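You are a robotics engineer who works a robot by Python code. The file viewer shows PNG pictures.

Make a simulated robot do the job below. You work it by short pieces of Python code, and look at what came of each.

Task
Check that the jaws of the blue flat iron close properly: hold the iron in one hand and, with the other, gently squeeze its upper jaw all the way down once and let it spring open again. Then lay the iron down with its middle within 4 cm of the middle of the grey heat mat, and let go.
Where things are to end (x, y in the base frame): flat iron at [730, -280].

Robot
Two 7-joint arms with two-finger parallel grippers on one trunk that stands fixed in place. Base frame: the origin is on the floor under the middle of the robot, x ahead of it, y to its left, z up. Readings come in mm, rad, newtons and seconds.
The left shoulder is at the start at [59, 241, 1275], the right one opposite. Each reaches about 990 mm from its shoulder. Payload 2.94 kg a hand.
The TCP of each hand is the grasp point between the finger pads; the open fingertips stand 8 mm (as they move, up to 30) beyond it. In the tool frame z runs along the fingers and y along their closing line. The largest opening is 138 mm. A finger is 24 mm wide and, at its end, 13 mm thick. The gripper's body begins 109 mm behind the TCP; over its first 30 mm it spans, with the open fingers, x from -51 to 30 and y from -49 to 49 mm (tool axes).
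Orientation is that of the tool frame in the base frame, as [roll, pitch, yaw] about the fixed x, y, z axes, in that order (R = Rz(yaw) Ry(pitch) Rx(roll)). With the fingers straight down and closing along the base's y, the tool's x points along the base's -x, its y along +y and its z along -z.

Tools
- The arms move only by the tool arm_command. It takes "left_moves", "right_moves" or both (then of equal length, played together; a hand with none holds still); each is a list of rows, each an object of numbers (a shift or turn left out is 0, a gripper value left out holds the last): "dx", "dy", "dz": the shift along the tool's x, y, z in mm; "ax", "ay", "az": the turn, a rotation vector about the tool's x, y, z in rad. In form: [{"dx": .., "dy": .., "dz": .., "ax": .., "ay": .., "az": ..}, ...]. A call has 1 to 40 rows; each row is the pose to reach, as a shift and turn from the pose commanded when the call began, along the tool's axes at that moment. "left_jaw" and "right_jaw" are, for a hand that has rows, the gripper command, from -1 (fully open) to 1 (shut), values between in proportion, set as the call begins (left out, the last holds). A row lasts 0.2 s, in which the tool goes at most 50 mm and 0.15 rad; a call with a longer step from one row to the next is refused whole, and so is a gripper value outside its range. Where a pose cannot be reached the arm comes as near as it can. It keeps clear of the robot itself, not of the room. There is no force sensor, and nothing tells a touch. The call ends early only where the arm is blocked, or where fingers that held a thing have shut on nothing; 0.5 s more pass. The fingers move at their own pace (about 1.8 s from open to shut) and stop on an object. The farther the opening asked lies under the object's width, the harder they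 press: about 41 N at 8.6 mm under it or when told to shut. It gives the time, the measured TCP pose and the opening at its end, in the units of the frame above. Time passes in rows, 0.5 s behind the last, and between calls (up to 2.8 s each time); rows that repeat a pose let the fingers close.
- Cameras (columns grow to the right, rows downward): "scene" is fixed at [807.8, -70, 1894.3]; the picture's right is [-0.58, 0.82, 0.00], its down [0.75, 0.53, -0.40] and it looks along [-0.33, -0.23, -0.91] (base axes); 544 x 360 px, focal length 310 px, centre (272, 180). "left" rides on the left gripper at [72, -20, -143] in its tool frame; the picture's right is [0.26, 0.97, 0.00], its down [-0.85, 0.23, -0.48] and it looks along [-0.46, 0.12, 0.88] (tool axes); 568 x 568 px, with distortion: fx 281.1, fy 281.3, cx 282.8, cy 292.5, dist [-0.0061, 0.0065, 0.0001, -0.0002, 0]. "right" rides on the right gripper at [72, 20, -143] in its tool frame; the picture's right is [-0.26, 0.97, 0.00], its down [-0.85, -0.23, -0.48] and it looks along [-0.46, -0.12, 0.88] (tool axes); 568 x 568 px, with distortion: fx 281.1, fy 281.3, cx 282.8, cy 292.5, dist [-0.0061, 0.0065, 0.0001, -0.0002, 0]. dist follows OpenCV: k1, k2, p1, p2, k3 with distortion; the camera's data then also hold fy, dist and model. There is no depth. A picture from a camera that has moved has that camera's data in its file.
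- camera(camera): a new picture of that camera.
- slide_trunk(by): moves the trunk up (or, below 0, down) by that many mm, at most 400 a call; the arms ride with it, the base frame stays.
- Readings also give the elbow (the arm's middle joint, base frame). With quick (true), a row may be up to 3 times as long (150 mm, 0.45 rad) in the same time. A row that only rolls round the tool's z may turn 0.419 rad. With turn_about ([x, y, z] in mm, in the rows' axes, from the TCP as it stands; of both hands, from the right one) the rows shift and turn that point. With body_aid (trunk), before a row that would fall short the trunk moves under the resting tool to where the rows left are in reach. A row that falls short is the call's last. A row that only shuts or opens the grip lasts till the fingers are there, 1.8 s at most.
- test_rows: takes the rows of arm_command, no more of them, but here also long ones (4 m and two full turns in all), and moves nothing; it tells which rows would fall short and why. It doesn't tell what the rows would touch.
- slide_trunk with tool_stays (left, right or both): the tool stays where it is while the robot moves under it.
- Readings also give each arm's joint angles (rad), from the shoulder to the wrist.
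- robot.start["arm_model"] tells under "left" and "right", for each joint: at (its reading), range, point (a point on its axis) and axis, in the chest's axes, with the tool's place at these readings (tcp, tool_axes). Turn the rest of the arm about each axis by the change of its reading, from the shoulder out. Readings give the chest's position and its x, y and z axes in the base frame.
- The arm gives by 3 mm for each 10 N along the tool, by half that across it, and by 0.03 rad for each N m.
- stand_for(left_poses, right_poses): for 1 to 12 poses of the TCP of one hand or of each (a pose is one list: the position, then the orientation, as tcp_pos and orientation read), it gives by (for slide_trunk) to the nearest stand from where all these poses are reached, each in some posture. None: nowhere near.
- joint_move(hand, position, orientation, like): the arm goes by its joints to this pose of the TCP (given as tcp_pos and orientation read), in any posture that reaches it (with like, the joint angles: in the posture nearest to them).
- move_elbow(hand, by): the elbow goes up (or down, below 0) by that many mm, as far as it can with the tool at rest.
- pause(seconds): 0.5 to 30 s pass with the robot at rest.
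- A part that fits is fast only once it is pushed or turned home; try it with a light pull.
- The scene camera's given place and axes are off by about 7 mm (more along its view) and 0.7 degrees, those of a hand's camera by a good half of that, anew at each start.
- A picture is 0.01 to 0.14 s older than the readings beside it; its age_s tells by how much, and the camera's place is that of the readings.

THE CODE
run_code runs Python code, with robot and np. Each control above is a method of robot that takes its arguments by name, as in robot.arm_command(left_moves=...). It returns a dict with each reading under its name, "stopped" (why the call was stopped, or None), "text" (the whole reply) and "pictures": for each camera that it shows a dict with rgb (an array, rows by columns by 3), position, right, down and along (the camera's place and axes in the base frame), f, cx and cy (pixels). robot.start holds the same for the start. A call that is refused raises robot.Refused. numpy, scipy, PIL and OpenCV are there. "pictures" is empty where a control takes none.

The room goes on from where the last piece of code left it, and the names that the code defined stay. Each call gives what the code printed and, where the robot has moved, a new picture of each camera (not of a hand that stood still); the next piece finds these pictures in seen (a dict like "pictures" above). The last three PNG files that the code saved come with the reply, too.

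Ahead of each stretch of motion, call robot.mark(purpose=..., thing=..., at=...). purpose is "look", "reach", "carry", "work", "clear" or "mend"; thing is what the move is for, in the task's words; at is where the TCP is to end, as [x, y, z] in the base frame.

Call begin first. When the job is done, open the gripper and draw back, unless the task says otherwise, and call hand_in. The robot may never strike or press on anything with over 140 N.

Request:
begin()

```text
The code runs in /workdir/runs/start0.
clock: 0.0
left_tcp_pos: [588.9, 0.9, 1256.9]
left_orientation: [-3.141, -0.001, -3.14]
left_width: 137.9
left_joint angles: [1.838, 0.599, -1.018, 1.436, 1.829, -1.915, 1.312]
left_elbow: [413.1, 287.3, 1392.0]
right_tcp_pos: [275.6, -625.0, 1236.3]
right_orientation: [-3.141, 0.001, -3.141]
right_width: 137.7
right_joint angles: [1.965, 0.49, 1.447, 2.007, 1.063, 1.721, 0.948]
right_elbow: [396.9, -295.1, 1430.8]
trunk travel left (down, up): [-421.0, 313.0]
chest position: [16.7, -0.8, 1249.8]
chest axes: [[0.9989, 0.0, -0.0466], [0.0, 1.0, 0.0002], [0.0466, -0.0002, 0.9989]]
at 0 s; pictures: scene, right, left
```

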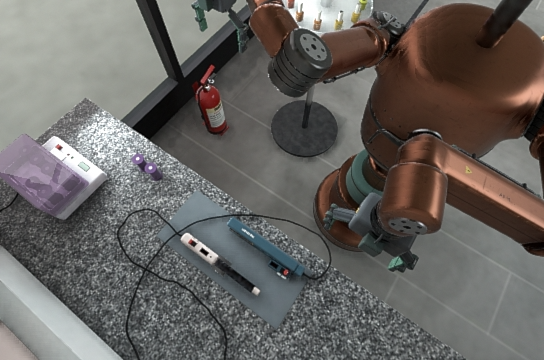

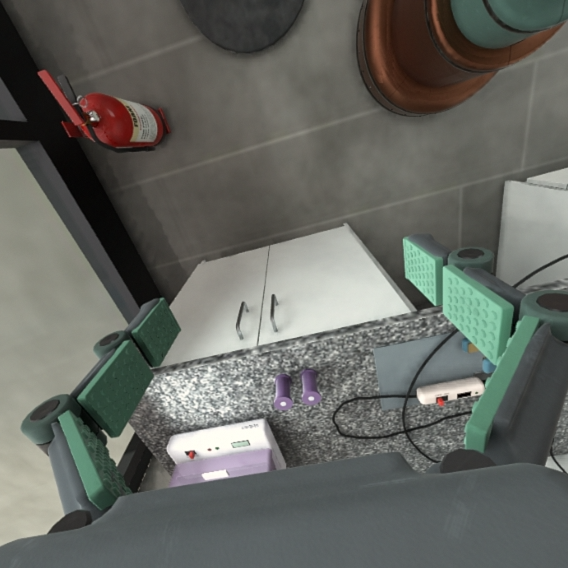

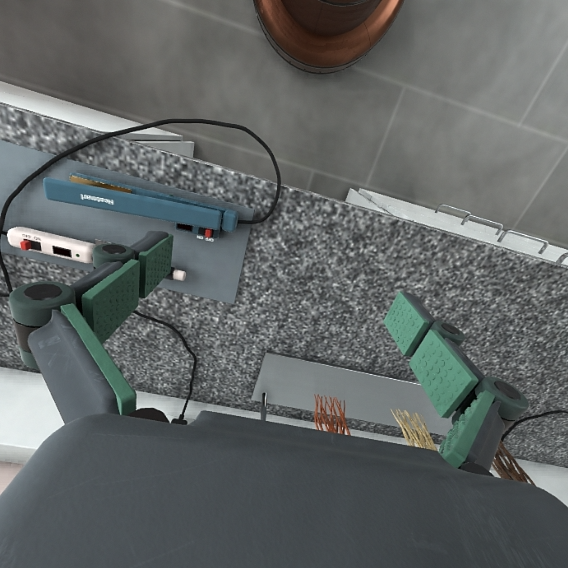

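```python
import cv2, json
from PIL import Image
S=robot.start
print({k:v for k,v in S.items() if k not in('pictures','text')})
P0=S['pictures']
for k,p in P0.items(): print(k,{a:b for a,b in p.items() if a!='rgb'})
def crop(p,box,s,name):
    im=Image.fromarray(p['rgb']).crop(box); im=im.resize((im.width*s,im.height*s),Image.BICUBIC); im.save(name)
crop(P0['scene'],(140,170,350,340),5,'a.png')
crop(P0['left'],(0,100,300,320),4,'b.png')
crop(P0['right'],(320,290,520,470),5,'c.png')
```

```text
{'stopped': None, 'clock': 0.0, 'left_tcp_pos': [588.9, 0.9, 1256.9], 'left_orientation': [-3.141, -0.001, -3.14], 'left_width': 137.9, 'left_joint angles': [1.838, 0.599, -1.018, 1.436, 1.829, -1.915, 1.312], 'left_elbow': [413.1, 287.3, 1392.0], 'right_tcp_pos': [275.6, -625.0, 1236.3], 'right_orientation': [-3.141, 0.001, -3.141], 'right_width': 137.7, 'right_joint angles': [1.965, 0.49, 1.447, 2.007, 1.063, 1.721, 0.948], 'right_elbow': [396.9, -295.1, 1430.8], 'trunk travel left (down, up)': [-421.0, 313.0], 'chest position': [16.7, -0.8, 1249.8], 'chest axes': [[0.9989, 0.0, -0.0466], [0.0, 1.0, 0.0002], [0.0466, -0.0002, 0.9989]], 'arm_model': {'left': {'at': [1.83731, 0.59795, -1.01735, 1.43606, 1.82963, -1.91428, 1.31284], 'range': [[-1.15192, 2.96706], [-0.40143, 2.56563], [-2.56563, 2.56563], [0.03491, 2.51327], [-2.86234, 2.86234], [-2.00713, 2.00713], [-3.00197, 3.00197]], 'point': [[19.6, 175.3, 0.1], [40.6, 241.0, 26.4], [144.2, 264.2, 63.2], [389.1, 288.2, 158.8], [442.6, 198.1, 206.3], [558.7, 1.0, 291.1], [561.3, 1.0, 236.2]], 'axis': [[0.0001, -0.9554, -0.2953], [-0.2637, -0.2849, 0.9216], [-0.9221, -0.2061, -0.3275], [0.3732, -0.2497, -0.8935], [-0.2252, 0.9099, -0.3483], [-0.9655, -0.2563, -0.0451], [-0.0469, 0.0007, 0.9989]], 'slides': [False, False, False, False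, False, False, False], 'tcp': [570.8, 0.8, 34.4], 'tool_axes': [[-0.9989, -0.0013, -0.0469], [-0.0013, 1.0, -0.0008], [0.0469, -0.0007, -0.9989]]}, 'right': {'at': [1.96472, 0.49044, 1.44653, 2.00661, 1.06221, 1.7202, 0.94789], 'range': [[-1.15192, 2.96706], [-0.40143, 2.56563], [-2.56563, 2.56563], [0.03491, 2.51327], [-2.86234, 2.86234], [-2.00713, 2.00713], [-3.00197, 3.00197]], 'point': [[19.6, -174.6, 0.2], [39.7, -239.6, 29.1], [141.6, -247.4, 75.8], [372.2, -294.7, 195.3], [330.8, -397.8, 225.2], [246.8, -624.8, 256.4], [249.4, -624.8, 201.4]], 'axis': [[-0.0001, -0.9553, 0.2958], [0.3841, -0.2731, -0.882], [0.9066, -0.0694, 0.4163], [0.3594, -0.3899, -0.8478], [-0.5832, -0.8031, 0.1221], [0.8113, -0.5834, 0.038], [0.0465, -0.0003, -0.9989]], 'slides': [False, False, False, False, False, False, False], 'tcp': [258.8, -624.8, -0.4], 'tool_axes': [[-0.9989, 0.0, -0.0465], [0.0, 1.0, -0.0003], [0.0465, -0.0003, -0.9989]]}}}
scene {'position': array([ 807.8,  -70. , 1894.3]), 'right': array([-0.5755,  0.8178,  0.    ]), 'down': array([ 0.7478,  0.5262, -0.4049]), 'along': array([-0.3312, -0.233 , -0.9143]), 'f': 309.8, 'cx': 272.0, 'cy': 180.0, 'age_s': 0.096}
right {'position': array([ 203.2, -605.8, 1381.7]), 'right': array([2.625e-01, 9.650e-01, 7.000e-04]), 'down': array([ 0.8484, -0.2311,  0.4762]), 'along': array([ 0.4596, -0.1244, -0.8793]), 'f': 281.1, 'cx': 282.8, 'cy': 292.5, 'fy': 281.3, 'dist': array([-0.0061,  0.0065,  0.0001, -0.0002,  0.    ]), 'model': 'radial', 'age_s': 0.104}
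left {'position': array([ 517.9,  -19.5, 1401.9]), 'right': array([-0.2625,  0.9649, -0.0011]), 'down': array([0.8481, 0.2312, 0.4768]), 'along': array([ 0.4604,  0.1242, -0.8791]), 'f': 281.1, 'cx': 282.8, 'cy': 292.5, 'fy': 281.3, 'dist': array([-0.0061,  0.0065,  0.0001, -0.0002,  0.    ]), 'model': 'radial', 'age_s': 0.08}
at 0 s; pictures: a.png, b.png, c.png
```

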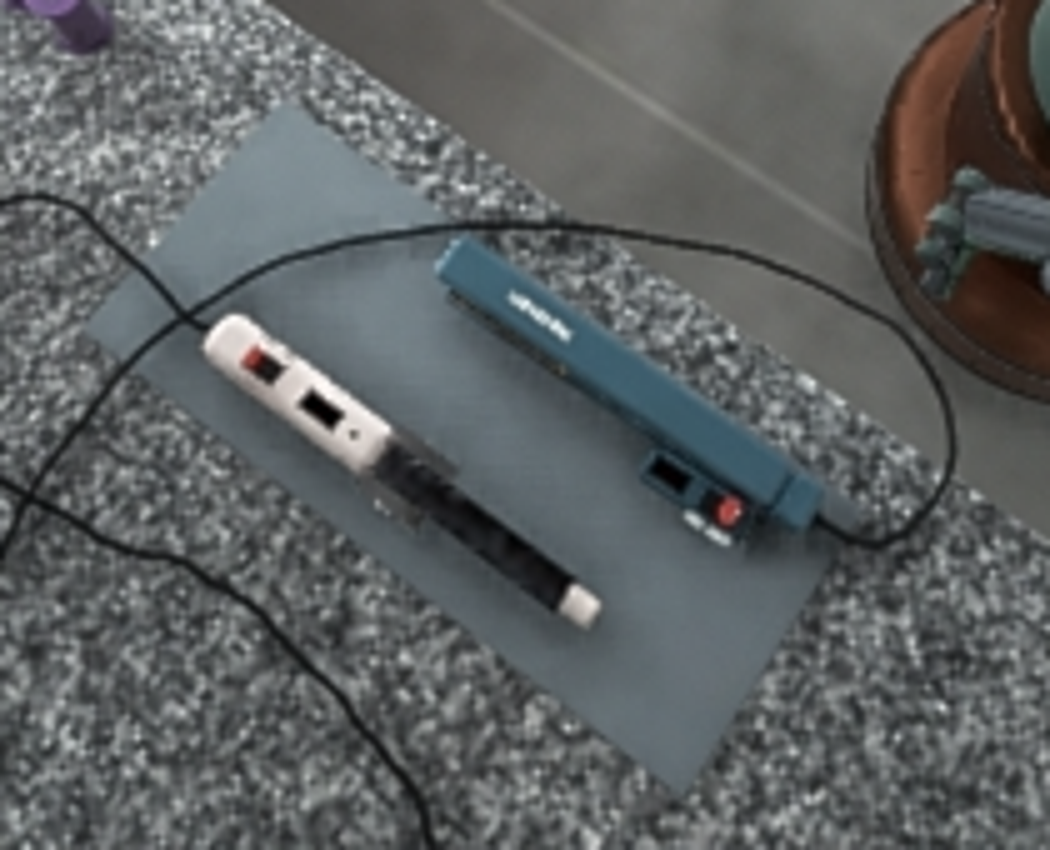

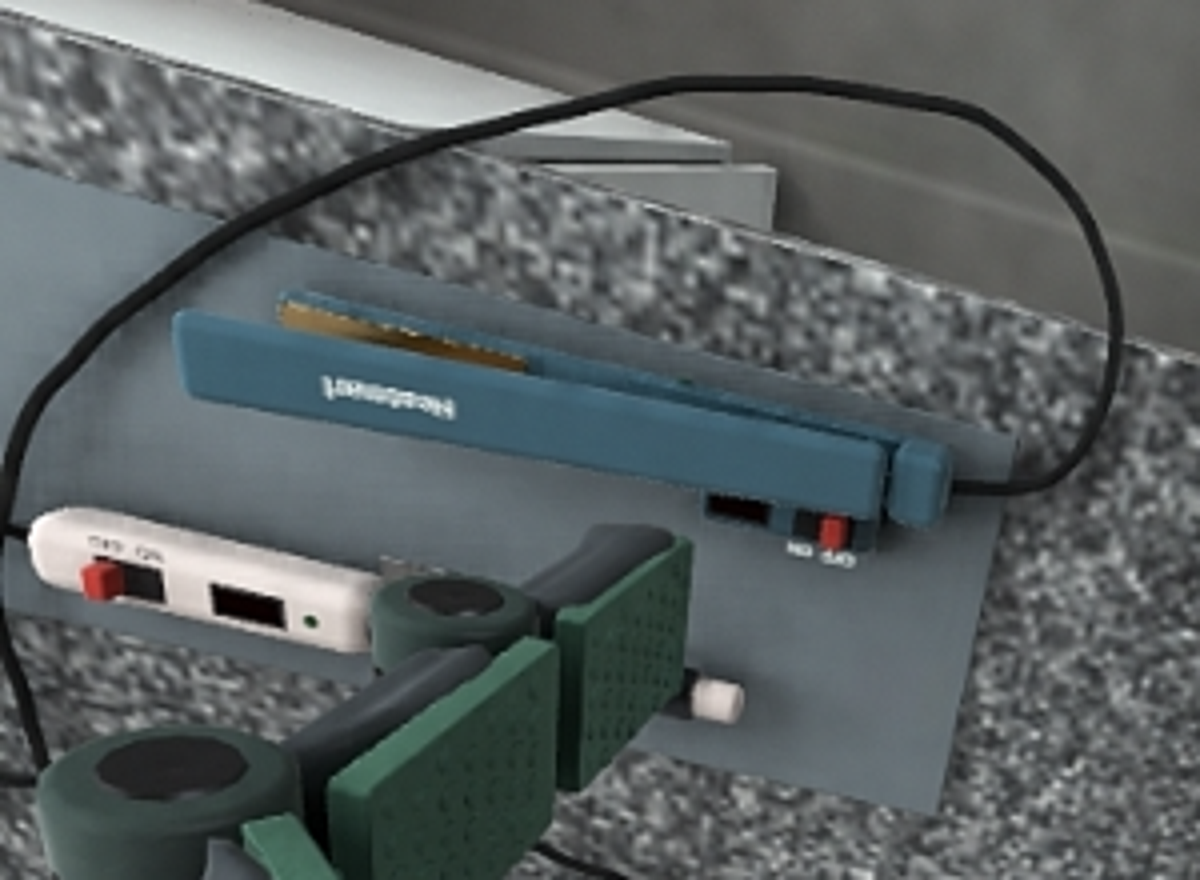

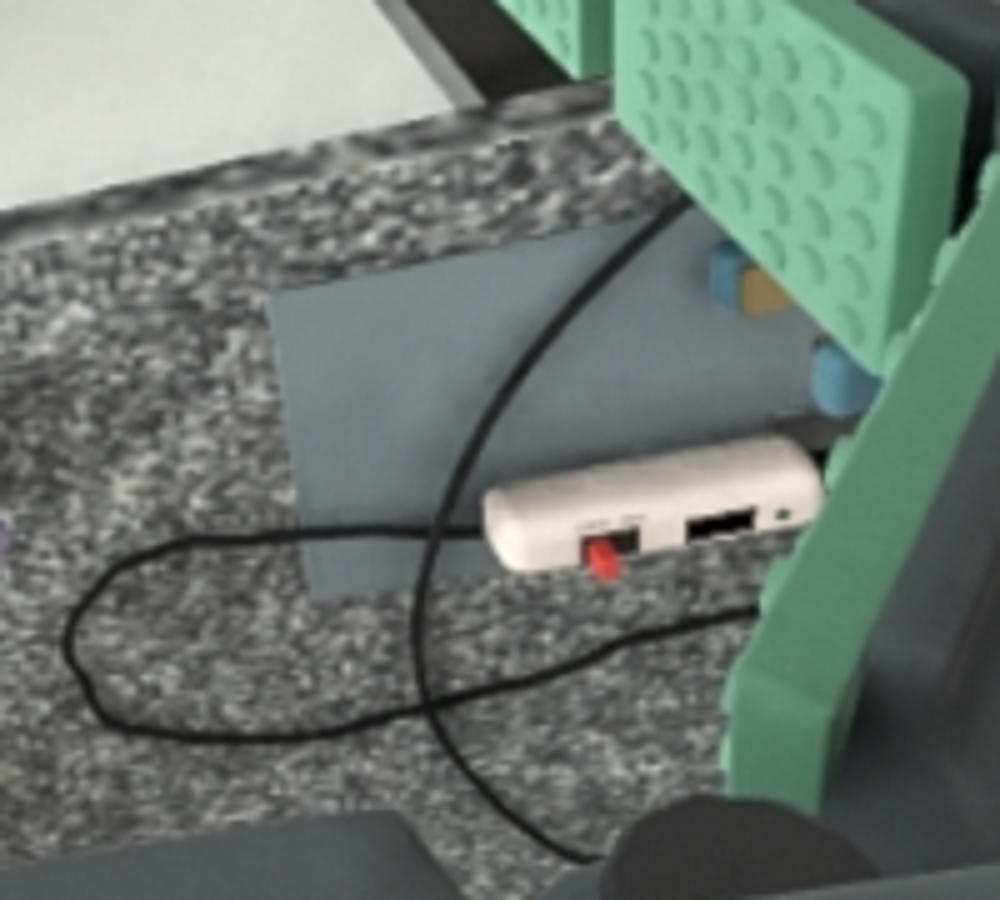

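```python
from scipy.spatial.transform import Rotation as Rot
np.set_printoptions(precision=1,suppress=True)
def ray(p,u,v):
    if 'dist' in p:
        K=np.array([[p['f'],0,p['cx']],[0,p['fy'],p['cy']],[0,0,1.]])
        x,y=cv2.undistortPoints(np.array([[[u,v]]],float),K,np.array(p['dist']))[0,0]
    else: x,y=(u-p['cx'])/p['f'],(v-p['cy'])/p['f']
    d=x*np.array(p['right'])+y*np.array(p['down'])+np.array(p['along'])
    return np.array(p['position'],float),d/np.linalg.norm(d)
def onz(p,u,v,z):
    o,d=ray(p,u,v); return o+d*(z-o[2])/d[2]
def tri(*obs):
    A=np.zeros((3,3));b=np.zeros(3);R=[ray(*o) for o in obs]
    for o,d in R:
        M=np.eye(3)-np.outer(d,d);A+=M;b+=M@o
    X=np.linalg.solve(A,b)
    return X,np.array([np.linalg.norm(np.cross(X-o,d)) for o,d in R])
def proj(p,X):
    X=np.atleast_2d(X)-np.array(p['position'])
    c=np.stack([X@np.array(p['right']),X@np.array(p['down']),X@np.array(p['along'])],1)
    K=np.array([[p['f'],0,p['cx']],[0,p.get('fy',p['f']),p['cy']],[0,0,1.]])
    return cv2.projectPoints(c,np.zeros(3),np.zeros(3),K,np.array(p.get('dist',np.zeros(5)),float))[0][:,0]
sc,L,Rr=P0['scene'],P0['left'],P0['right']
s=lambda u,v:(sc,140+u/5-.5,170+v/5-.5)
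l=lambda u,v:(L,u/4-.5,100+v/4-.5)
r=lambda u,v:(Rr,320+u/5-.5,290+v/5-.5)
print('mat near-right',tri(s(290,100),r(270,294)))
print('mat far-right',tri(s(85,333),r(311,601)))
print('mat far-left',tri(s(678,796),l(935,812)))
print('mat near-left',tri(s(864,514),l(1019,437)))
print('iron switch',tri(s(728,509),l(833,532)))
print('curl switch',tri(s(255,358),l(97,582),r(605,565)))
print('curl tip',tri(s(582,606),l(718,701)))
print('upper tip near',tri(s(462,236),l(178,312)))
print('upper tip far',tri(s(434,269),l(187,393)))
print('logo',tri(s(540,315),l(388,397)))
print('cord exit',tri(s(817,520),l(952,487)))
print('display',tri(s(669,473),l(738,508)))
print('lower tip',tri(l(280,305),r(742,272)))
```

```text
mat near-right (array([ 629.5, -515.8,  907.8]), array([5.9, 5.9]))
mat far-right (array([ 829. , -518.2,  907.7]), array([6., 6.]))
mat far-left (array([827.7, -43.2, 904.1]), array([2., 2.]))
mat near-left (array([632.3, -40.7, 903.1]), array([0.4, 0.4]))
iron switch (array([ 683.2, -108.2,  936.7]), array([2., 2.]))
curl switch (array([ 780.5, -399.3,  952.1]), array([4.3, 2. , 5.5]))
curl tip (array([ 777.3, -148.1,  933.4]), array([1.3, 1.3]))
upper tip near (array([ 649.2, -331.4,  980.3]), array([1.6, 1.6]))
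upper tip far (array([ 676.3, -331. ,  982.5]), array([2.5, 2.5]))
logo (array([ 660.6, -263. ,  978.5]), array([1.5, 1.5]))
cord exit (array([655.4, -62.8, 924.1]), array([0.3, 0.3]))
display (array([ 685.6, -149.7,  930.2]), array([2., 2.]))
lower tip (array([ 656.2, -333.8,  924. ]), array([2.1, 2.1]))
at 0 s; pictures: none, as the robot has not moved
```

```python
crop(P0['left'],(360,270,560,490),5,'a.png')
crop(P0['scene'],(0,0,544,360),3,'b.png')
crop(P0['left'],(0,200,200,440),5,'c.png')
# cord: trace in the scene picture and in the left picture, match by nearest rays
cs=[(817,520),(845,538),(875,546),(905,535),(935,505),(952,460),(948,410),(925,360),(890,320),(830,290),(760,262),(680,244),(600,230),(520,224),(440,228),(360,240),(280,265),(220,295),(180,322),(130,365),(80,430),(30,500),(0,555)]
cl=[(952,487),(1000,489),(1050,480),(1090,440),(1112,380),(1116,310),(1100,240),(1060,180),(1010,130),(965,104),(880,92),(790,82),(680,84),(600,100),(500,125),(420,145),(330,180),(230,230),(150,285),(90,345),(45,392),(15,460),(5,540),(10,620),(30,710),(42,760)]
def dens(c,n=20):
    c=np.array(c,float);t=np.linspace(0,len(c)-1,len(c)*n)
    return np.stack([np.interp(t,range(len(c)),c[:,i]) for i in (0,1)],1)
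D=dens(cl,8)
for q in cs:
    res=[tri(s(*q),l(*d)) for d in D]
    res=[x for x in res if 850<x[0][2]<1100]
    b=min(res,key=lambda x:x[1][0]);print(q,b)
```

```text
(817, 520) (array([655.4, -62.8, 924.1]), array([0.3, 0.3]))
(845, 538) (array([653.2, -43.6, 916.6]), array([0.1, 0.1]))
(875, 546) (array([646.2, -26.4, 913.6]), array([0.4, 0.4]))
(905, 535) (array([630.3, -14.6, 914.1]), array([0.1, 0.1]))
(935, 505) (array([613.5, -11.3, 956.7]), array([0.1, 0.1]))
(952, 460) (array([ 607.9,  -21.7, 1051.1]), array([0.2, 0.2]))
(948, 410) (array([544. , -31.4, 890.4]), array([0.4, 0.4]))
(925, 360) (array([524.7, -60.5, 890.3]), array([0.6, 0.6]))
(890, 320) (array([517.1, -93.1, 897.1]), array([0.8, 0.8]))
(830, 290) (array([ 522.6, -134.8,  893.9]), array([0.7, 0.7]))
(760, 262) (array([ 534.5, -183. ,  899. ]), array([0.4, 0.4]))
(680, 244) (array([ 558.1, -231.7,  913.7]), array([0.4, 0.4]))
(600, 230) (array([ 582.4, -278.6,  920.1]), array([0., 0.]))
(520, 224) (array([ 614.1, -317.7,  944.1]), array([0.1, 0.1]))
(440, 228) (array([ 648.8, -352.4,  961.2]), array([0.3, 0.3]))
(360, 240) (array([ 673.2, -416.4,  877.6]), array([1.1, 1.1]))
(280, 265) (array([ 720.4, -436.6,  914.1]), array([0., 0.]))
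(220, 295) (array([ 758. , -455.3,  913.5]), array([0.2, 0.2]))
(180, 322) (array([ 785.7, -467.6,  906.8]), array([0.4, 0.4]))
(130, 365) (array([ 825. , -474.8,  906.6]), array([0.2, 0.2]))
(80, 430) (array([ 873.1, -467.3,  917.2]), array([0.5, 0.5]))
(30, 500) (array([ 919.8, -474.4,  902. ]), array([5.9, 5.9]))
(0, 555) (array([ 950.3, -489.3,  872. ]), array([19.6, 19.6]))
at 0 s; pictures: a.png, b.png, c.png
```

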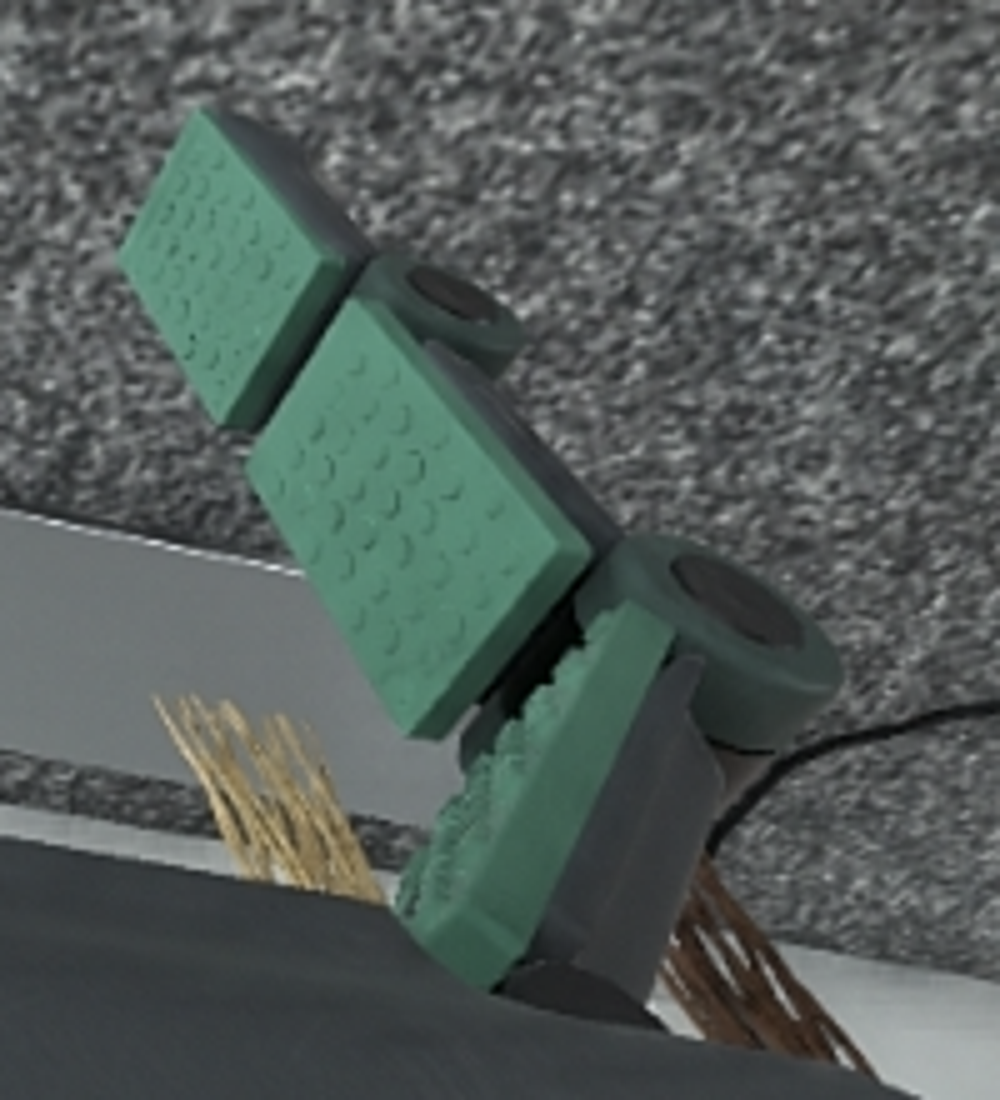

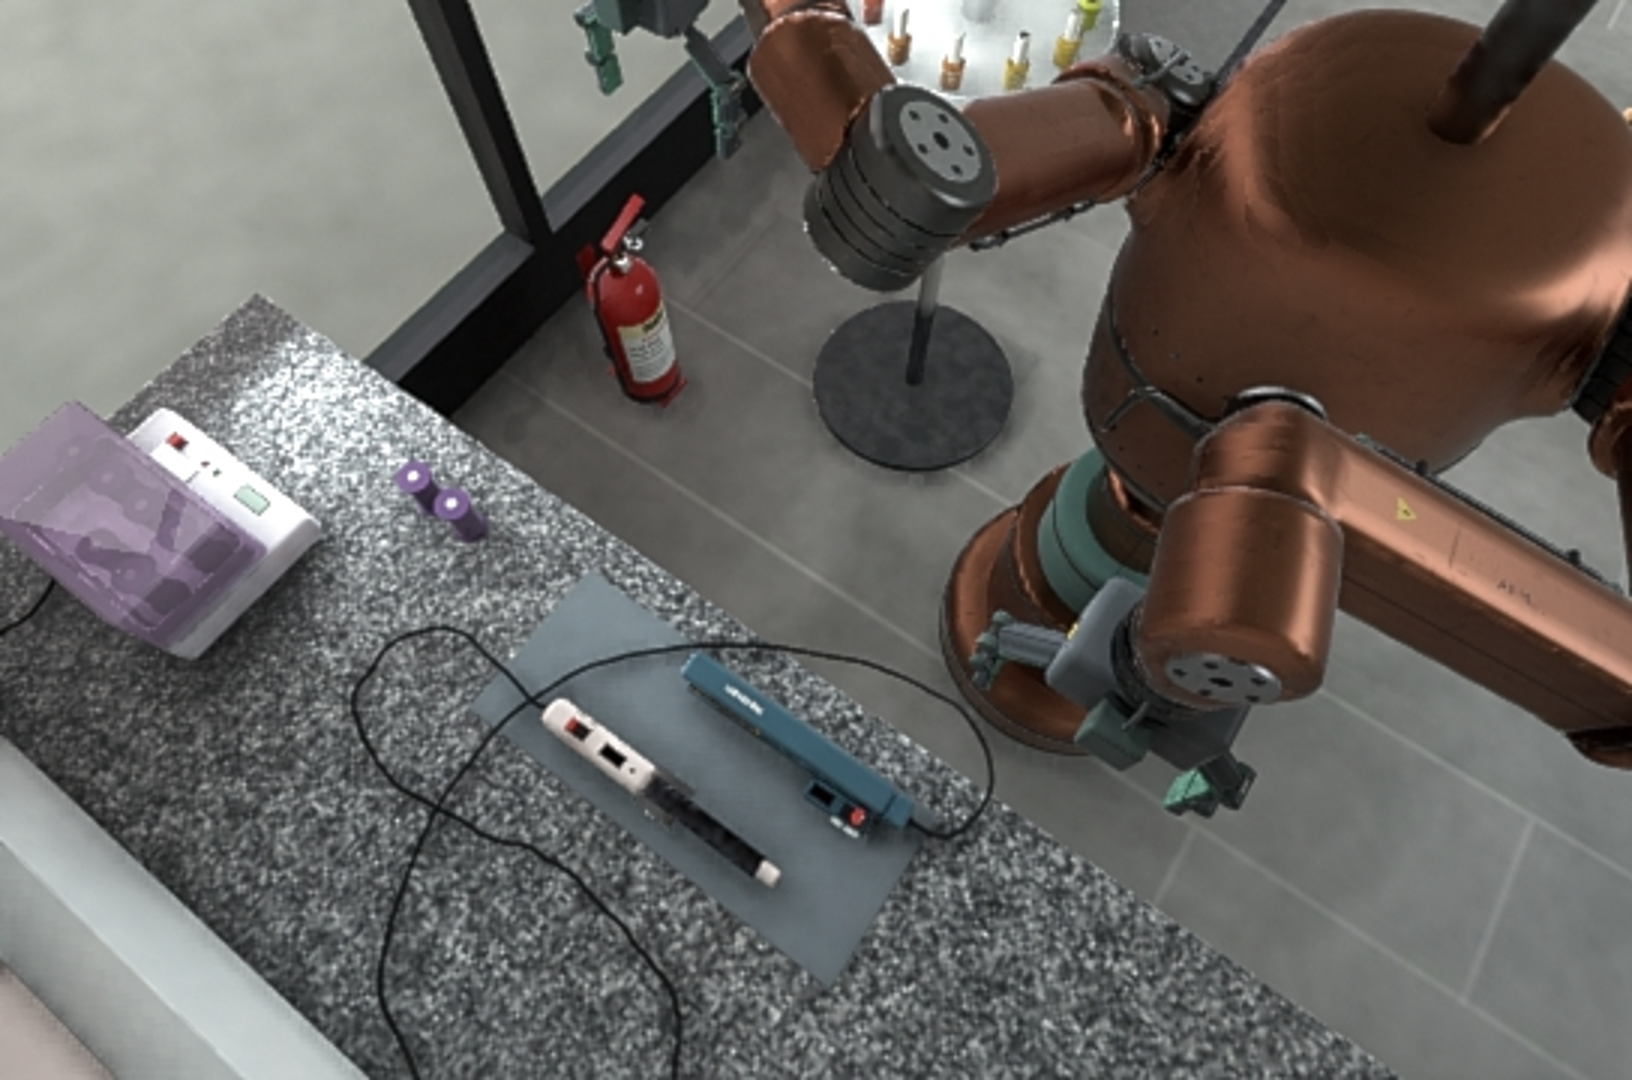

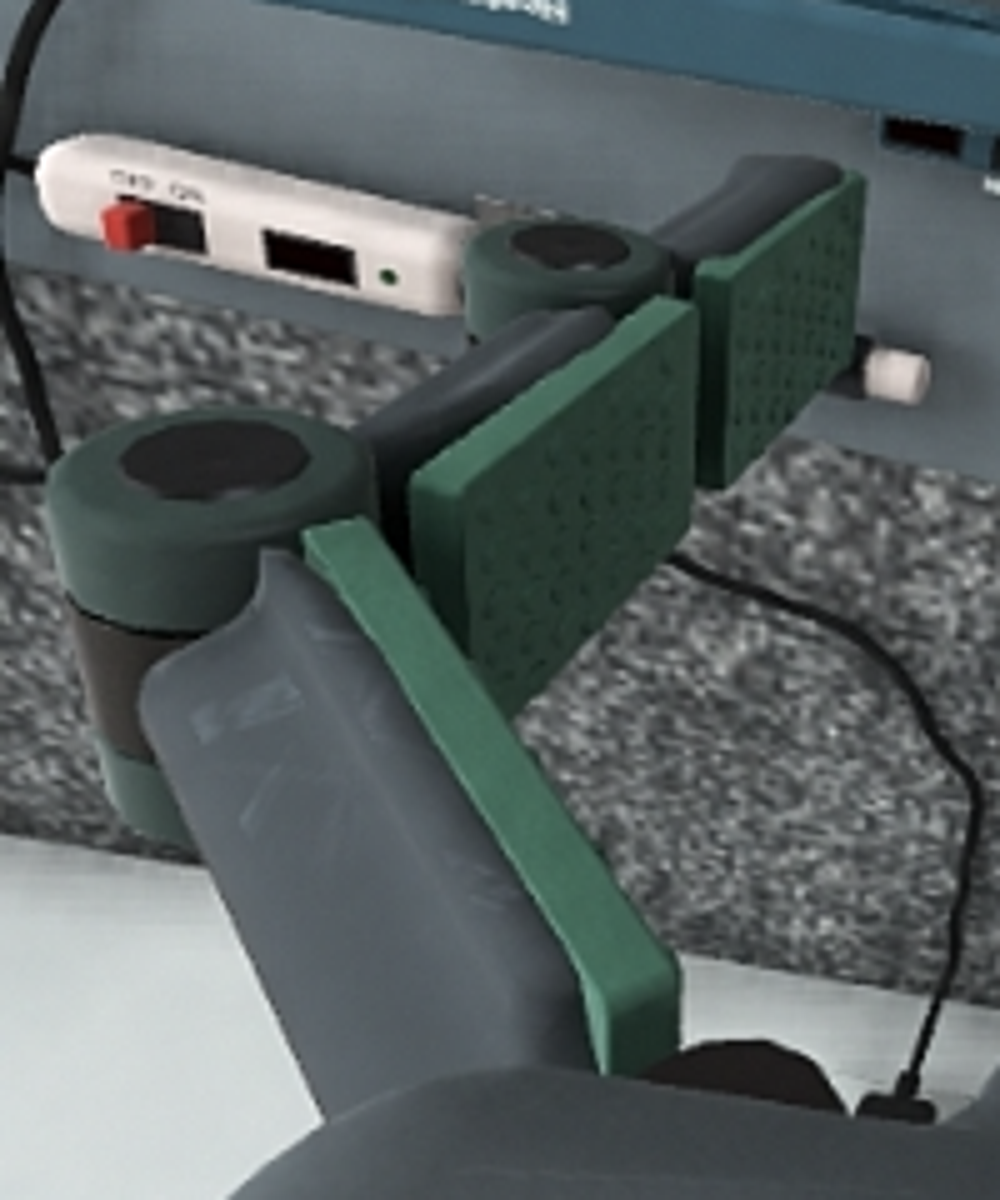

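```python
def RM(o): return Rot.from_euler('xyz',o).as_matrix()
def totool(st,h,X): return RM(st[h+'_orientation']).T@(np.array(X)-np.array(st[h+'_tcp_pos']))
def padpt(st,h,p,u,v,y):
    o,d=ray(p,u,v);R=RM(st[h+'_orientation']);o=totool(st,h,o);d=R.T@d
    return o+d*(y-o[1])/d[1]
for q in [(198,108),(118,258),(222,425),(323,258),(352,295),(247,465),(405,735),(560,550)]:
    print('+',padpt(S,'left',L,360+q[0]/5-.5,270+q[1]/5-.5,69))
for q in [(865,175),(727,272),(727,485),(697,308),(692,520),(465,495)]:
    print('-',padpt(S,'left',L,q[0]/5-.5,200+q[1]/5-.5,-69))
print('rollers',tri((sc,413/3,476/3),(Rr,284,404)),tri((sc,452/3,504/3),(Rr,311,401)))
print('table edge',onz(sc,258/3,294/3,902),onz(sc,1395/3,1079/3,902))
print('box',onz(sc,320/3,528/3,960),onz(sc,165/3,410/3,960))
def frame(z,x):
    z=np.array(z,float);z/=np.linalg.norm(z);x=np.array(x,float);x-=z*(x@z);x/=np.linalg.norm(x)
    return np.stack([x,np.cross(z,x),z],1)
def rowto(p0,R0,p,R):
    d=R0.T@(np.array(p,float)-p0);a=Rot.from_matrix(R0.T@R).as_rotvec()
    return dict(dx=float(d[0]),dy=float(d[1]),dz=float(d[2]),ax=float(a[0]),ay=float(a[1]),az=float(a[2]))
cur={h:(np.array(S[h+'_tcp_pos']),RM(S[h+'_orientation'])) for h in('left','right')}
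for xd in ([0,1,0],[0,-1,0]):
    R=frame([0,0,-1],xd)
    t=robot.test_rows(left_moves=[rowto(*cur['left'],p,R) for p in([655,-72,1050],[655,-72,940],[655,-110,1070],[703,-150,940])])
    print(xd,t['text'])
for z,x in (([0,1,0],[1,0,0]),([0,1,0],[-1,0,0]),([1,0,0],[0,1,0]),([1,0,0],[0,-1,0]),([1,1,0],[-1,1,0]),([1,1,0],[1,-1,0])):
    R=frame(z,x);p=np.array([660,-370,1090.])
    t=robot.test_rows(right_moves=[rowto(*cur['right'],p-R[:,2]*100,R),rowto(*cur['right'],p,R)])
    print(z,x,t['text'])
```

```text
+ [11.5 69.   5.8]
+ [-11.4  69.    5.9]
+ [ -9.9  69.  -28. ]
+ [ 12.4  69.  -27.7]
+ [ 12.4  69.  -34.1]
+ [ -9.6  69.  -34.5]
+ [ -9.   69.  -67.2]
+ [ 13.1  69.  -67.5]
- [  8.6 -69.   12.1]
- [ 10.9 -69.  -24.6]
- [-13.2 -69.  -22.7]
- [  9.8 -69.  -30.6]
- [-12.6 -69.  -30.4]
- [ 10.4 -69.  -64.6]
rollers (array([ 670.4, -725.6,  972.7]), array([5.9, 5.9])) (array([ 671.8, -666.4,  974.9]), array([8.4, 8.4]))
table edge [  582.1 -1131.3   902. ] [586.7 432.3 902. ]
box [ 773.1 -765.   960. ] [  772.2 -1028.    960. ]
[0, 1, 0] left hand would fall short: row 4 (row 4: the arm is stretched; short by 43.0 mm and 0.0 rad; the last pose is in reach with the trunk moved by -100.0 mm; with body_aid the robot looks for a place from which the rows are in reach)
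[0, -1, 0] left hand would fall short: row 4 (row 4: the arm is stretched; short by 43.0 mm and 0.0 rad; the last pose is in reach with the trunk moved by -100.0 mm; with body_aid the robot looks for a place from which the rows are in reach)
[0, 1, 0] [1, 0, 0] right hand would fall short: row 1, 2 (row 1: joint 3, 6 at its end (1 is at the shoulder); short by 130.0 mm and 0.925 rad; the last pose is in reach with the trunk moved by -150.0 mm; with body_aid the robot looks for a place from which the rows are in reach)
[0, 1, 0] [-1, 0, 0] right hand would fall short: row 1, 2 (row 1: joint 3, 6 at its end (1 is at the shoulder); short by 165.0 mm and 0.593 rad; the last pose is in reach with the trunk moved by -150.0 mm; with body_aid the robot looks for a place from which the rows are in reach)
[1, 0, 0] [0, 1, 0] right hand would fall short: row 1, 2 (row 1: joint 3, 4 at its end (1 is at the shoulder); short by 112.0 mm and 0.576 rad; another posture of the arm reaches the last pose; with body_aid the robot looks for a place from which the rows are in reach)
[1, 0, 0] [0, -1, 0] right hand would fall short: row 1, 2 (row 1: joint 4 at its end (1 is at the shoulder); short by 290.0 mm and 1.484 rad; another posture of the arm reaches the last pose; with body_aid the robot looks for a place from which the rows are in reach)
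[1, 1, 0] [-1, 1, 0] right hand would fall short: row 1, 2 (row 1: joint 3, 6 at its end (1 is at the shoulder); short by 50.0 mm and 0.227 rad; another posture of the arm reaches the last pose; with body_aid the robot looks for a place from which the rows are in reach)
[1, 1, 0] [1, -1, 0] right hand would fall short: row 1, 2 (row 1: joint 3, 6 at its end (1 is at the shoulder); short by 66.0 mm and 0.436 rad; another posture of the arm reaches the last pose; with body_aid the robot looks for a place from which the rows are in reach)
at 0 s; pictures: scene
```

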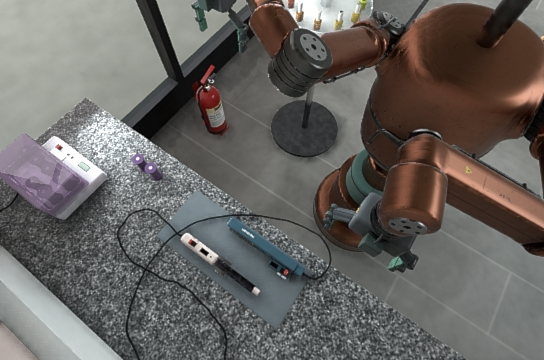

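```python
from scipy.optimize import least_squares
print('stand base',onz(sc,915/3,382/3,20), onz(Rr,243,0,20))
for z in (600,700,800,900,1000): print(z,onz(sc,980/3,10/3,z),onz(sc,1000/3,95/3,z),onz(sc,880/3,60/3,z))
AM=S['arm_model']
def chest(st): return np.array(st['chest position']),np.array(st['chest axes']).T
def fk(h,q,ch,all=False):
    m=AM[h];R=np.eye(3);t=np.zeros(3);pts=[]
    for i in range(7):
        a=np.array(m['axis'][i]);a=a/np.linalg.norm(a);p=np.array(m['point'][i])
        pts.append(ch[0]+ch[1]@(R@p+t))
        Ri=Rot.from_rotvec(a*(q[i]-m['at'][i])).as_matrix()
        t=R@(p-Ri@p)+t;R=R@Ri
    P=ch[0]+ch[1]@(R@np.array(m['tcp'])+t);Rt=ch[1]@R@np.array(m['tool_axes']).T
    return (P,Rt,np.array(pts)) if all else (P,Rt)
for h in('left','right'):
    P,R,pts=fk(h,S[h+'_joint angles'],chest(S),True);print(P,Rot.from_matrix(R).as_euler('xyz').round(3).tolist(),pts[3])
def ik(h,p,R,q0,ch,w=0.5):
    rg=np.array(AM[h]['range']);q0=np.clip(q0,rg[:,0]+.021,rg[:,1]-.021)
    def f(q):
        P,Rt=fk(h,q,ch);return np.r_[P-p,300*Rot.from_matrix(Rt@R.T).as_rotvec(),w*(q-q0)]
    o=least_squares(f,q0,bounds=(rg[:,0]+.02,rg[:,1]-.02),max_nfev=60)
    return o.x,np.linalg.norm(o.fun[:6]),np.minimum(o.x-rg[:,0],rg[:,1]-o.x)
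def follow(h,q,ch,poses,n=8):
    p0,R0=fk(h,q,ch);q=np.array(q);emax=0;mm=9
    for p,R in poses:
        p=np.array(p,float);rv=Rot.from_matrix(R0.T@R).as_rotvec()
        for t in np.linspace(0,1,n+1)[1:]:
            q,e,m=ik(h,p0+(p-p0)*t,R0@Rot.from_rotvec(rv*t).as_matrix(),q,ch,3);emax=max(e,emax);mm=min(mm,m.min())
        p0,R0=p,R
    return q,emax,mm
for dz in(-120,-200):
  ch=(chest(S)[0]+[0,0,dz],chest(S)[1])
  for yaw in(90,70,50,30):
    for sg in (1,-1):
        a=np.radians(yaw);z=np.array([np.cos(a),np.sin(a),0]);R=frame(z,sg*np.cross([0,0,1],z));p=np.array([660,-370,1090.])
        q,e,m=follow('right',S['right_joint angles'],ch,[(p-100*z,R),(p,R)])
        print(dz,yaw,sg,q.round(2).tolist(),round(e,1),round(m,2),fk('right',q,ch,True)[2][3])
```

```text
stand base [-344.2 -591.7   20. ] [-251.5 -626.2   20. ]
600 [-819.4 -806.3  600. ] [-635.2 -650.4  600. ] [-581.7 -893.1  600. ]
700 [-693.7 -749.4  700. ] [-523.7 -605.5  700. ] [-474.3 -829.5  700. ]
800 [-568.  -692.5  800. ] [-412.2 -560.7  800. ] [-367.  -765.9  800. ]
900 [-442.3 -635.6  900. ] [-300.7 -515.8  900. ] [-259.6 -702.3  900. ]
1000 [-316.5 -578.7 1000. ] [-189.2 -471.  1000. ] [-152.3 -638.7 1000. ]
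[ 588.8    0.7 1258. ] [3.141, 0.001, -3.14] [ 412.6  287.7 1390.7]
[ 275.7 -625.3 1237.1] [3.141, 0.001, -3.141] [ 397.6 -295.4 1427.5]
-120 90 1 [2.11, 0.61, 2.55, 1.49, 1.49, 1.99, 2.11] 154.4 0.02 [ 378.5 -319.4 1336. ]
-120 90 -1 [2.11, 0.61, 2.55, 1.49, 1.49, 1.99, -1.03] 154.4 0.02 [ 378.5 -319.4 1336.1]
-120 70 1 [2.09, 0.58, 2.55, 1.6, 1.74, 1.99, 2.19] 82.6 0.02 [ 385.  -310.3 1327.8]
-120 70 -1 [2.09, 0.58, 2.55, 1.6, 1.74, 1.99, -0.95] 82.5 0.02 [ 385.  -310.3 1327.8]
-120 50 1 [2.09, 0.48, 2.55, 1.81, 2.06, 1.99, 2.21] 39.2 0.02 [ 395.4 -273.3 1318.5]
-120 50 -1 [2.09, 0.48, 2.55, 1.81, 2.06, 1.99, -0.93] 39.2 0.02 [ 395.4 -273.3 1318.6]
-120 30 1 [2.04, 0.23, 2.55, 2.04, 2.59, 1.99, 2.33] 24.5 0.02 [ 409.2 -188.4 1279.1]
-120 30 -1 [2.04, 0.23, 2.55, 2.04, 2.59, 1.99, -0.81] 24.5 0.02 [ 409.2 -188.4 1279.2]
-200 90 1 [2.26, 0.67, 2.55, 1.5, 1.46, 1.99, 2.23] 149.1 0.02 [ 346.4 -326.6 1302.4]
-200 90 -1 [2.26, 0.67, 2.55, 1.5, 1.46, 1.99, -0.91] 149.1 0.02 [ 346.3 -326.6 1302.4]
-200 70 1 [2.22, 0.64, 2.55, 1.59, 1.7, 1.99, 2.29] 65.8 0.02 [ 356.6 -318.6 1291.5]
-200 70 -1 [2.22, 0.64, 2.55, 1.59, 1.7, 1.99, -0.85] 65.8 0.02 [ 356.6 -318.6 1291.5]
-200 50 1 [2.21, 0.54, 2.55, 1.81, 2.0, 1.99, 2.27] 11.7 0.02 [ 368.8 -282.1 1284.1]
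-200 50 -1 [2.21, 0.54, 2.55, 1.81, 2.0, 1.99, -0.87] 11.6 0.02 [ 368.8 -282.2 1284.2]
-200 30 1 [2.24, 0.33, 2.55, 2.08, 2.42, 1.91, 2.31] 0.0 0.02 [ 372.9 -202.4 1278.8]
-200 30 -1 [2.24, 0.33, 2.55, 2.08, 2.42, 1.91, -0.83] 9.3 0.02 [ 372.9 -202.4 1279. ]
at 0 s; pictures: none, as the robot has not moved
```

```python
def Rx(a): return Rot.from_rotvec([a,0,0]).as_matrix()
def Rz(a): return Rot.from_rotvec([0,0,a]).as_matrix()
for dz in(-120,-160):
  ch=(chest(S)[0]+[0,0,dz],chest(S)[1])
  for th in(35,45):
    t=np.radians(th);ax=np.array([0,-np.cos(t),np.sin(t)]);up=np.array([0,np.sin(t),np.cos(t)])
    H=np.array([670,-110,1020.])
    for sg in(1,-1):
        Rg=frame([0,0,-1],[0,sg,0]);q=S['left_joint angles']
        for ps in ([([655,-72,1050],Rg),([655,-72,938],Rg)],[(H,Rx(-t)@Rg)],[([703,-155,980],Rg),([703,-155,938],Rg)]):
            q,e,m=follow('left',q,ch,ps,5);print(dz,th,'L',sg,q.round(2).tolist(),round(e,1),round(m,2))
    R=frame(-ax,[-1,0,0]);p=H+ax*260
    q,e,m=follow('right',S['right_joint angles'],ch,[(p+80*ax,R),(p,R)])
    print(dz,th,'R',q.round(2).tolist(),round(e,1),round(m,2),fk('right',q,ch,True)[2][3])
```

```text
-120 35 L 1 [1.63, 0.31, -1.15, 1.17, 1.53, -1.68, -0.4] 0.0 0.1
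-120 35 L 1 [1.48, 0.47, -0.85, 1.33, 1.66, -1.39, -0.46] 0.0 0.38
-120 35 L 1 [1.82, -0.11, -1.22, 0.36, 1.58, -1.59, -0.75] 19.6 0.29
-120 35 L -1 [1.7, 0.34, -1.29, 1.17, 1.66, -1.59, 2.74] 0.0 0.13
-120 35 L -1 [1.56, 0.53, -1.0, 1.33, 1.79, -1.29, 2.66] 0.0 0.26
-120 35 L -1 [1.82, -0.11, -1.22, 0.36, 1.58, -1.59, 2.39] 19.5 0.29
-120 35 R [2.15, 0.61, 2.55, 1.07, 1.3, 1.99, 2.37] 37.4 0.02 [ 373.3 -314.3 1347.3]
-120 45 L 1 [1.63, 0.31, -1.15, 1.17, 1.53, -1.68, -0.4] 0.0 0.1
-120 45 L 1 [1.37, 0.51, -0.77, 1.4, 1.69, -1.28, -0.5] 0.0 0.4
-120 45 L 1 [1.82, -0.11, -1.22, 0.36, 1.58, -1.59, -0.75] 19.6 0.29
-120 45 L -1 [1.7, 0.34, -1.29, 1.17, 1.66, -1.59, 2.74] 0.0 0.13
-120 45 L -1 [1.45, 0.58, -0.93, 1.39, 1.82, -1.17, 2.61] 0.0 0.26
-120 45 L -1 [1.82, -0.11, -1.22, 0.36, 1.58, -1.59, 2.39] 19.5 0.29
-120 45 R [2.24, 0.57, 2.55, 0.99, 1.19, 1.95, 2.48] 22.3 0.02 [ 361.3 -293.6 1372.7]
-160 35 L 1 [1.68, 0.31, -1.12, 1.15, 1.56, -1.74, -0.4] 0.0 0.09
-160 35 L 1 [1.53, 0.47, -0.81, 1.29, 1.69, -1.44, -0.45] 0.0 0.33
-160 35 L 1 [1.87, -0.09, -1.18, 0.36, 1.58, -1.64, -0.75] 23.7 0.31
-160 35 L -1 [1.76, 0.35, -1.27, 1.15, 1.7, -1.64, 2.73] 0.0 0.12
-160 35 L -1 [1.62, 0.53, -0.98, 1.29, 1.83, -1.33, 2.67] 0.0 0.28
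-160 35 L -1 [1.87, -0.09, -1.18, 0.36, 1.58, -1.64, 2.39] 23.6 0.31
-160 35 R [2.21, 0.63, 2.55, 1.05, 1.28, 1.99, 2.43] 46.6 0.02 [ 360.8 -315.5 1326.5]
-160 45 L 1 [1.68, 0.31, -1.12, 1.15, 1.56, -1.74, -0.4] 0.0 0.09
-160 45 L 1 [1.43, 0.51, -0.74, 1.37, 1.71, -1.33, -0.48] 0.0 0.35
-160 45 L 1 [1.87, -0.09, -1.18, 0.36, 1.58, -1.64, -0.75] 23.7 0.31
-160 45 L -1 [1.76, 0.35, -1.27, 1.15, 1.7, -1.64, 2.73] 0.0 0.12
-160 45 L -1 [1.51, 0.58, -0.91, 1.37, 1.86, -1.21, 2.63] 0.0 0.27
-160 45 L -1 [1.87, -0.09, -1.18, 0.36, 1.58, -1.64, 2.39] 23.6 0.31
-160 45 R [2.25, 0.61, 2.55, 0.9, 1.19, 1.99, 2.57] 35.1 0.02 [ 354.9 -303.3 1339. ]
at 0 s; pictures: none, as the robot has not moved
```

```python
def Ry(a): return Rot.from_rotvec([0,a,0]).as_matrix()
eul=lambda R:Rot.from_matrix(R).as_euler('xyz').tolist()
Rg=Rx(-np.radians(18))@frame([0,0,-1],[0,1,0]);print(Rg.round(2).tolist())
print(robot.stand_for(left_poses=[[655,-70,938]+eul(Rg),[706,-150,938]+eul(Rg),[706,-130,1020]+eul(Rg)])['text'])
for dz in(0,-100):
  ch=(chest(S)[0]+[0,0,dz],chest(S)[1])
  qg,e,m=follow('left',S['left_joint angles'],ch,[([655,-40,1040],Rg),([655,-70,938],Rg)],5);print(dz,'grasp',qg.round(2).tolist(),round(e,1),round(m,2))
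  q,e,m=follow('left',qg,ch,[([706,-150,980],Rg),([706,-150,938],Rg)],3);print(dz,'place',q.round(2).tolist(),round(e,1),round(m,2))
  for th,ps,be in ((30,0,30),(30,0,50),(40,0,30),(30,-20,20),(40,-20,0),(40,-20,20),(30,-30,0),(20,-20,30)):
    RI=Rz(np.radians(ps))@Rx(-np.radians(th));H=np.array([680,-80,1000.])
    q,e,m=follow('left',qg,ch,[(H,RI@Rg)],4)
    p=H+RI@[0,-250,0];R=RI@Rz(-np.radians(be))@frame([0,1,0],[-1,0,0])
    q2,e2,m2=follow('right',S['right_joint angles'],ch,[(p-80*R[:,2],R),(p,R)],5)
    print(dz,th,ps,be,'L',round(e,1),round(m,2),'R',q2.round(2).tolist(),round(e2,1),round(m2,2))
```

```text
[[0.0, 1.0, 0.0], [0.95, 0.0, -0.31], [-0.31, 0.0, -0.95]]
by: -300.0
0 grasp [1.34, 0.43, -1.13, 1.35, 1.46, -1.33, -0.45] 0.0 0.19
0 place [1.5, 0.07, -1.11, 0.7, 1.52, -1.31, -0.71] 0.1 0.47
0 30 0 30 L 0.0 0.74 R [2.04, 0.27, 2.53, 1.77, 1.96, 1.81, 1.92] 0.0 0.02
0 30 0 50 L 0.0 0.74 R [2.02, 0.06, 2.55, 2.02, 2.46, 1.82, 1.91] 0.0 0.02
0 40 0 30 L 0.0 0.76 R [2.1, 0.09, 2.38, 1.85, 2.0, 1.8, 1.97] 0.0 0.02
0 30 -20 20 L 0.0 0.55 R [2.15, 0.14, 2.52, 2.16, 2.05, 1.83, 1.91] 0.0 0.02
0 40 -20 0 L 0.1 0.52 R [2.16, 0.12, 2.34, 1.87, 1.67, 1.9, 2.12] 0.0 0.02
0 40 -20 20 L 0.1 0.52 R [2.17, -0.08, 2.33, 2.18, 2.06, 1.83, 2.09] 0.0 0.02
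0 30 -30 0 L 4.0 0.32 R [2.16, 0.18, 2.48, 2.14, 1.8, 1.9, 1.95] 0.0 0.02
0 20 -20 30 L 0.0 0.56 R [1.96, 0.06, 2.55, 2.19, 2.4, 1.99, 1.96] 20.1 0.02
-100 grasp [1.45, 0.46, -1.03, 1.38, 1.54, -1.47, -0.4] 0.0 0.17
-100 place [1.61, 0.14, -1.04, 0.78, 1.55, -1.45, -0.64] 0.1 0.51
-100 30 0 30 L 0.0 0.6 R [2.2, 0.3, 2.45, 1.77, 1.86, 1.82, 2.05] 0.0 0.02
-100 30 0 50 L 0.0 0.6 R [2.25, 0.15, 2.52, 2.06, 2.26, 1.72, 1.96] 0.0 0.02
-100 40 0 30 L 0.0 0.63 R [2.25, 0.14, 2.3, 1.8, 1.87, 1.82, 2.11] 0.0 0.02
-100 30 -20 20 L 0.0 0.46 R [2.3, 0.13, 2.38, 2.16, 1.92, 1.85, 2.07] 0.0 0.02
-100 40 -20 0 L 0.0 0.47 R [2.33, 0.2, 2.31, 1.79, 1.53, 1.9, 2.27] 0.0 0.02
-100 40 -20 20 L 0.0 0.47 R [2.31, -0.05, 2.2, 2.12, 1.9, 1.86, 2.23] 0.0 0.02
-100 30 -30 0 L 0.4 0.26 R [2.34, 0.2, 2.37, 2.12, 1.67, 1.91, 2.11] 0.0 0.02
-100 20 -20 30 L 0.0 0.44 R [2.23, 0.19, 2.55, 2.28, 2.18, 1.9, 1.94] 0.0 0.02
at 0 s; pictures: scene
```

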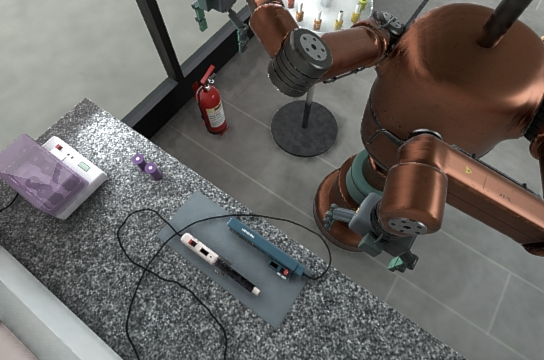

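```python
for tilt in (10,18,25):
  Rg=Rx(-np.radians(tilt))@frame([0,0,-1],[0,1,0])
  RI=Rx(-np.radians(35));H=np.array([680,-100,1000.])
  t=robot.test_rows(left_moves=[rowto(*cur['left'],p,R) for p,R in(([655,-45,1020],Rg),([655,-70,938],Rg),(H,RI@Rg),([706,-150,970],Rg),([706,-150,936],Rg),([706,-120,1040],Rg))])
  print(tilt,t['text'])
for th,ps,be in ((30,0,30),(35,0,35),(35,0,50),(40,0,30),(35,0,70),(35,0,90)):
    RI=Rz(np.radians(ps))@Rx(-np.radians(th))
    p=H+RI@[0,-245,0];R=RI@Rz(-np.radians(be))@frame([0,1,0],[-1,0,0])
    t=robot.test_rows(right_moves=[rowto(*cur['right'],p-90*R[:,2]+30*RI[:,2],R),rowto(*cur['right'],p+30*RI[:,2],R),rowto(*cur['right'],p-15*RI[:,2],R)])
    print(th,ps,be,p,t['text'])
```

```text
10 left hand would fall short: row 5 (row 5: the arm is stretched; short by 11.0 mm and 0.0 rad; another posture of the arm reaches the last pose; with body_aid the robot looks for a place from which the rows are in reach)
18 every row is in reach
25 every row is in reach
30 0 30 [ 680.  -312.2 1122.5] every row is in reach
35 0 35 [ 680.  -300.7 1140.5] every row is in reach
35 0 50 [ 680.  -300.7 1140.5] every row is in reach
40 0 30 [ 680.  -287.7 1157.5] every row is in reach
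35 0 70 [ 680.  -300.7 1140.5] right hand would fall short: row 1, 2, 3 (row 1: joint 3, 5 at its end (1 is at the shoulder); short by 3.0 mm and 0.017 rad; another posture of the arm reaches the last pose; with body_aid the robot looks for a place from which the rows are in reach)
35 0 90 [ 680.  -300.7 1140.5] right hand would fall short: row 1, 2, 3 (row 1: joint 4 at its end (1 is at the shoulder); short by 233.0 mm and 0.89 rad; another posture of the arm reaches the last pose; with body_aid the robot looks for a place from which the rows are in reach)
at 0 s; pictures: scene
```

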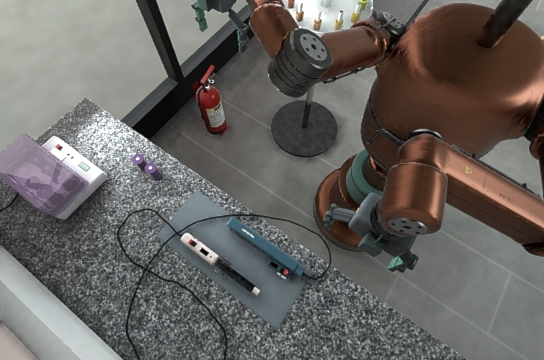

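```python
from scipy.spatial.transform import Slerp
from scipy.interpolate import PchipInterpolator
def path(h,wps,v=35,w=0.11,n=None):
    ps=np.array([cur[h][0]]+[np.array(p,float) for p,_ in wps]);Rs=Rot.from_matrix([cur[h][1]]+[R for _,R in wps])
    seg=np.maximum(np.linalg.norm(np.diff(ps,axis=0),axis=1)/v,(Rs[:-1].inv()*Rs[1:]).magnitude()/w)+1e-6
    T=np.r_[0,np.cumsum(seg)];n=n or max(2,int(np.ceil(T[-1]*1.25)))
    u=np.linspace(0,1,n+1)[1:];u=np.clip(0.5*u+0.5*(3*u**2-2*u**3),0,1)*T[-1]
    return list(zip(PchipInterpolator(T,ps)(u),Slerp(T,Rs)(u).as_matrix()))
jaw=lambda w:float(np.clip(1-2*w/138,-1,1))
def go(left=None,right=None,test=False,**kw):
    global st
    a={h+'_moves':[rowto(*cur[h],p,R) for p,R in ps] for h,ps in(('left',left),('right',right)) if ps}
    if test: t=robot.test_rows(**a)['text'];print(t);return t
    st=robot.arm_command(**a,**kw)
    for h,ps in(('left',left),('right',right)):
        if ps:
            cur[h]=(np.array(ps[-1][0]),ps[-1][1])
            print(h,'cmd',cur[h][0],'meas',st[h+'_tcp_pos'],'rot err',Rot.from_matrix(RM(st[h+'_orientation'])@cur[h][1].T).as_rotvec().round(3).tolist(),'w',st[h+'_width'],st[h+'_joint angles'])
    print('t',st['clock'],'stopped',st['stopped'])
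    return st
Rg=Rx(-np.radians(20))@frame([0,0,-1],[0,1,0])
pre=np.array([655,-40,1004.])
pl=path('left',[(pre,Rg)])
if 'every row' in go(left=pl,test=True):
    robot.mark(purpose='reach',thing='blue flat iron',at=[655,-64,938])
    go(left=pl,left_jaw=jaw(72))
```

```text
every row is in reach
left cmd [ 655.  -40. 1004.] meas [655.6, -41.4, 1004.4] rot err [-0.003, -0.001, 0.001] w 71.7 [1.401, 0.557, -1.105, 1.454, 1.58, -1.351, -0.438]
t 4.4 stopped None
at 4 s; pictures: scene, left
```

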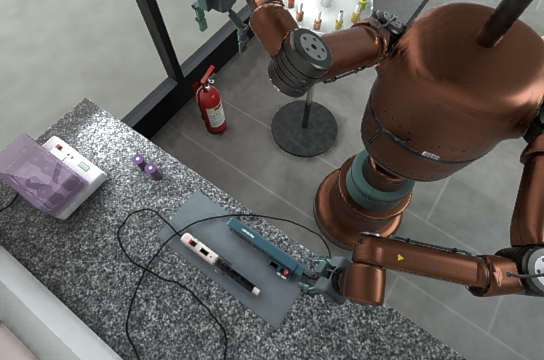

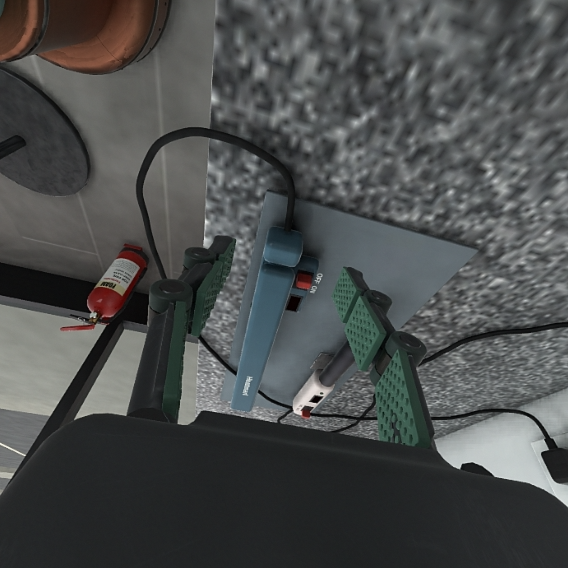

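```python
P1=dict(seen);st1=st;L1=P1['left']
print({a:b for a,b in L1.items() if a!='rgb'})
def cropg(p,box,s,name,g=0.7):
    a=(255*(p['rgb']/255.)**g).astype(np.uint8)
    im=Image.fromarray(a).crop(box); im=im.resize((im.width*s,im.height*s),Image.BICUBIC); im.save(name)
cropg(L1,(230,180,350,320),8,'a.png')
cropg(L,(160,185,270,255),10,'b.png')
cropg(L1,(190,180,490,430),4,'c.png')
```

```text
{'position': array([ 635.3,   78. , 1114.2]), 'right': array([ 1. ,  0.2, -0.1]), 'down': array([ 0.2, -0.6,  0.7]), 'along': array([ 0.1, -0.7, -0.7]), 'f': 281.1, 'cx': 282.8, 'cy': 292.5, 'fy': 281.3, 'dist': array([-0.,  0.,  0., -0.,  0.]), 'model': 'radial', 'age_s': 0.075}
at 4 s; pictures: a.png, b.png, c.png
```

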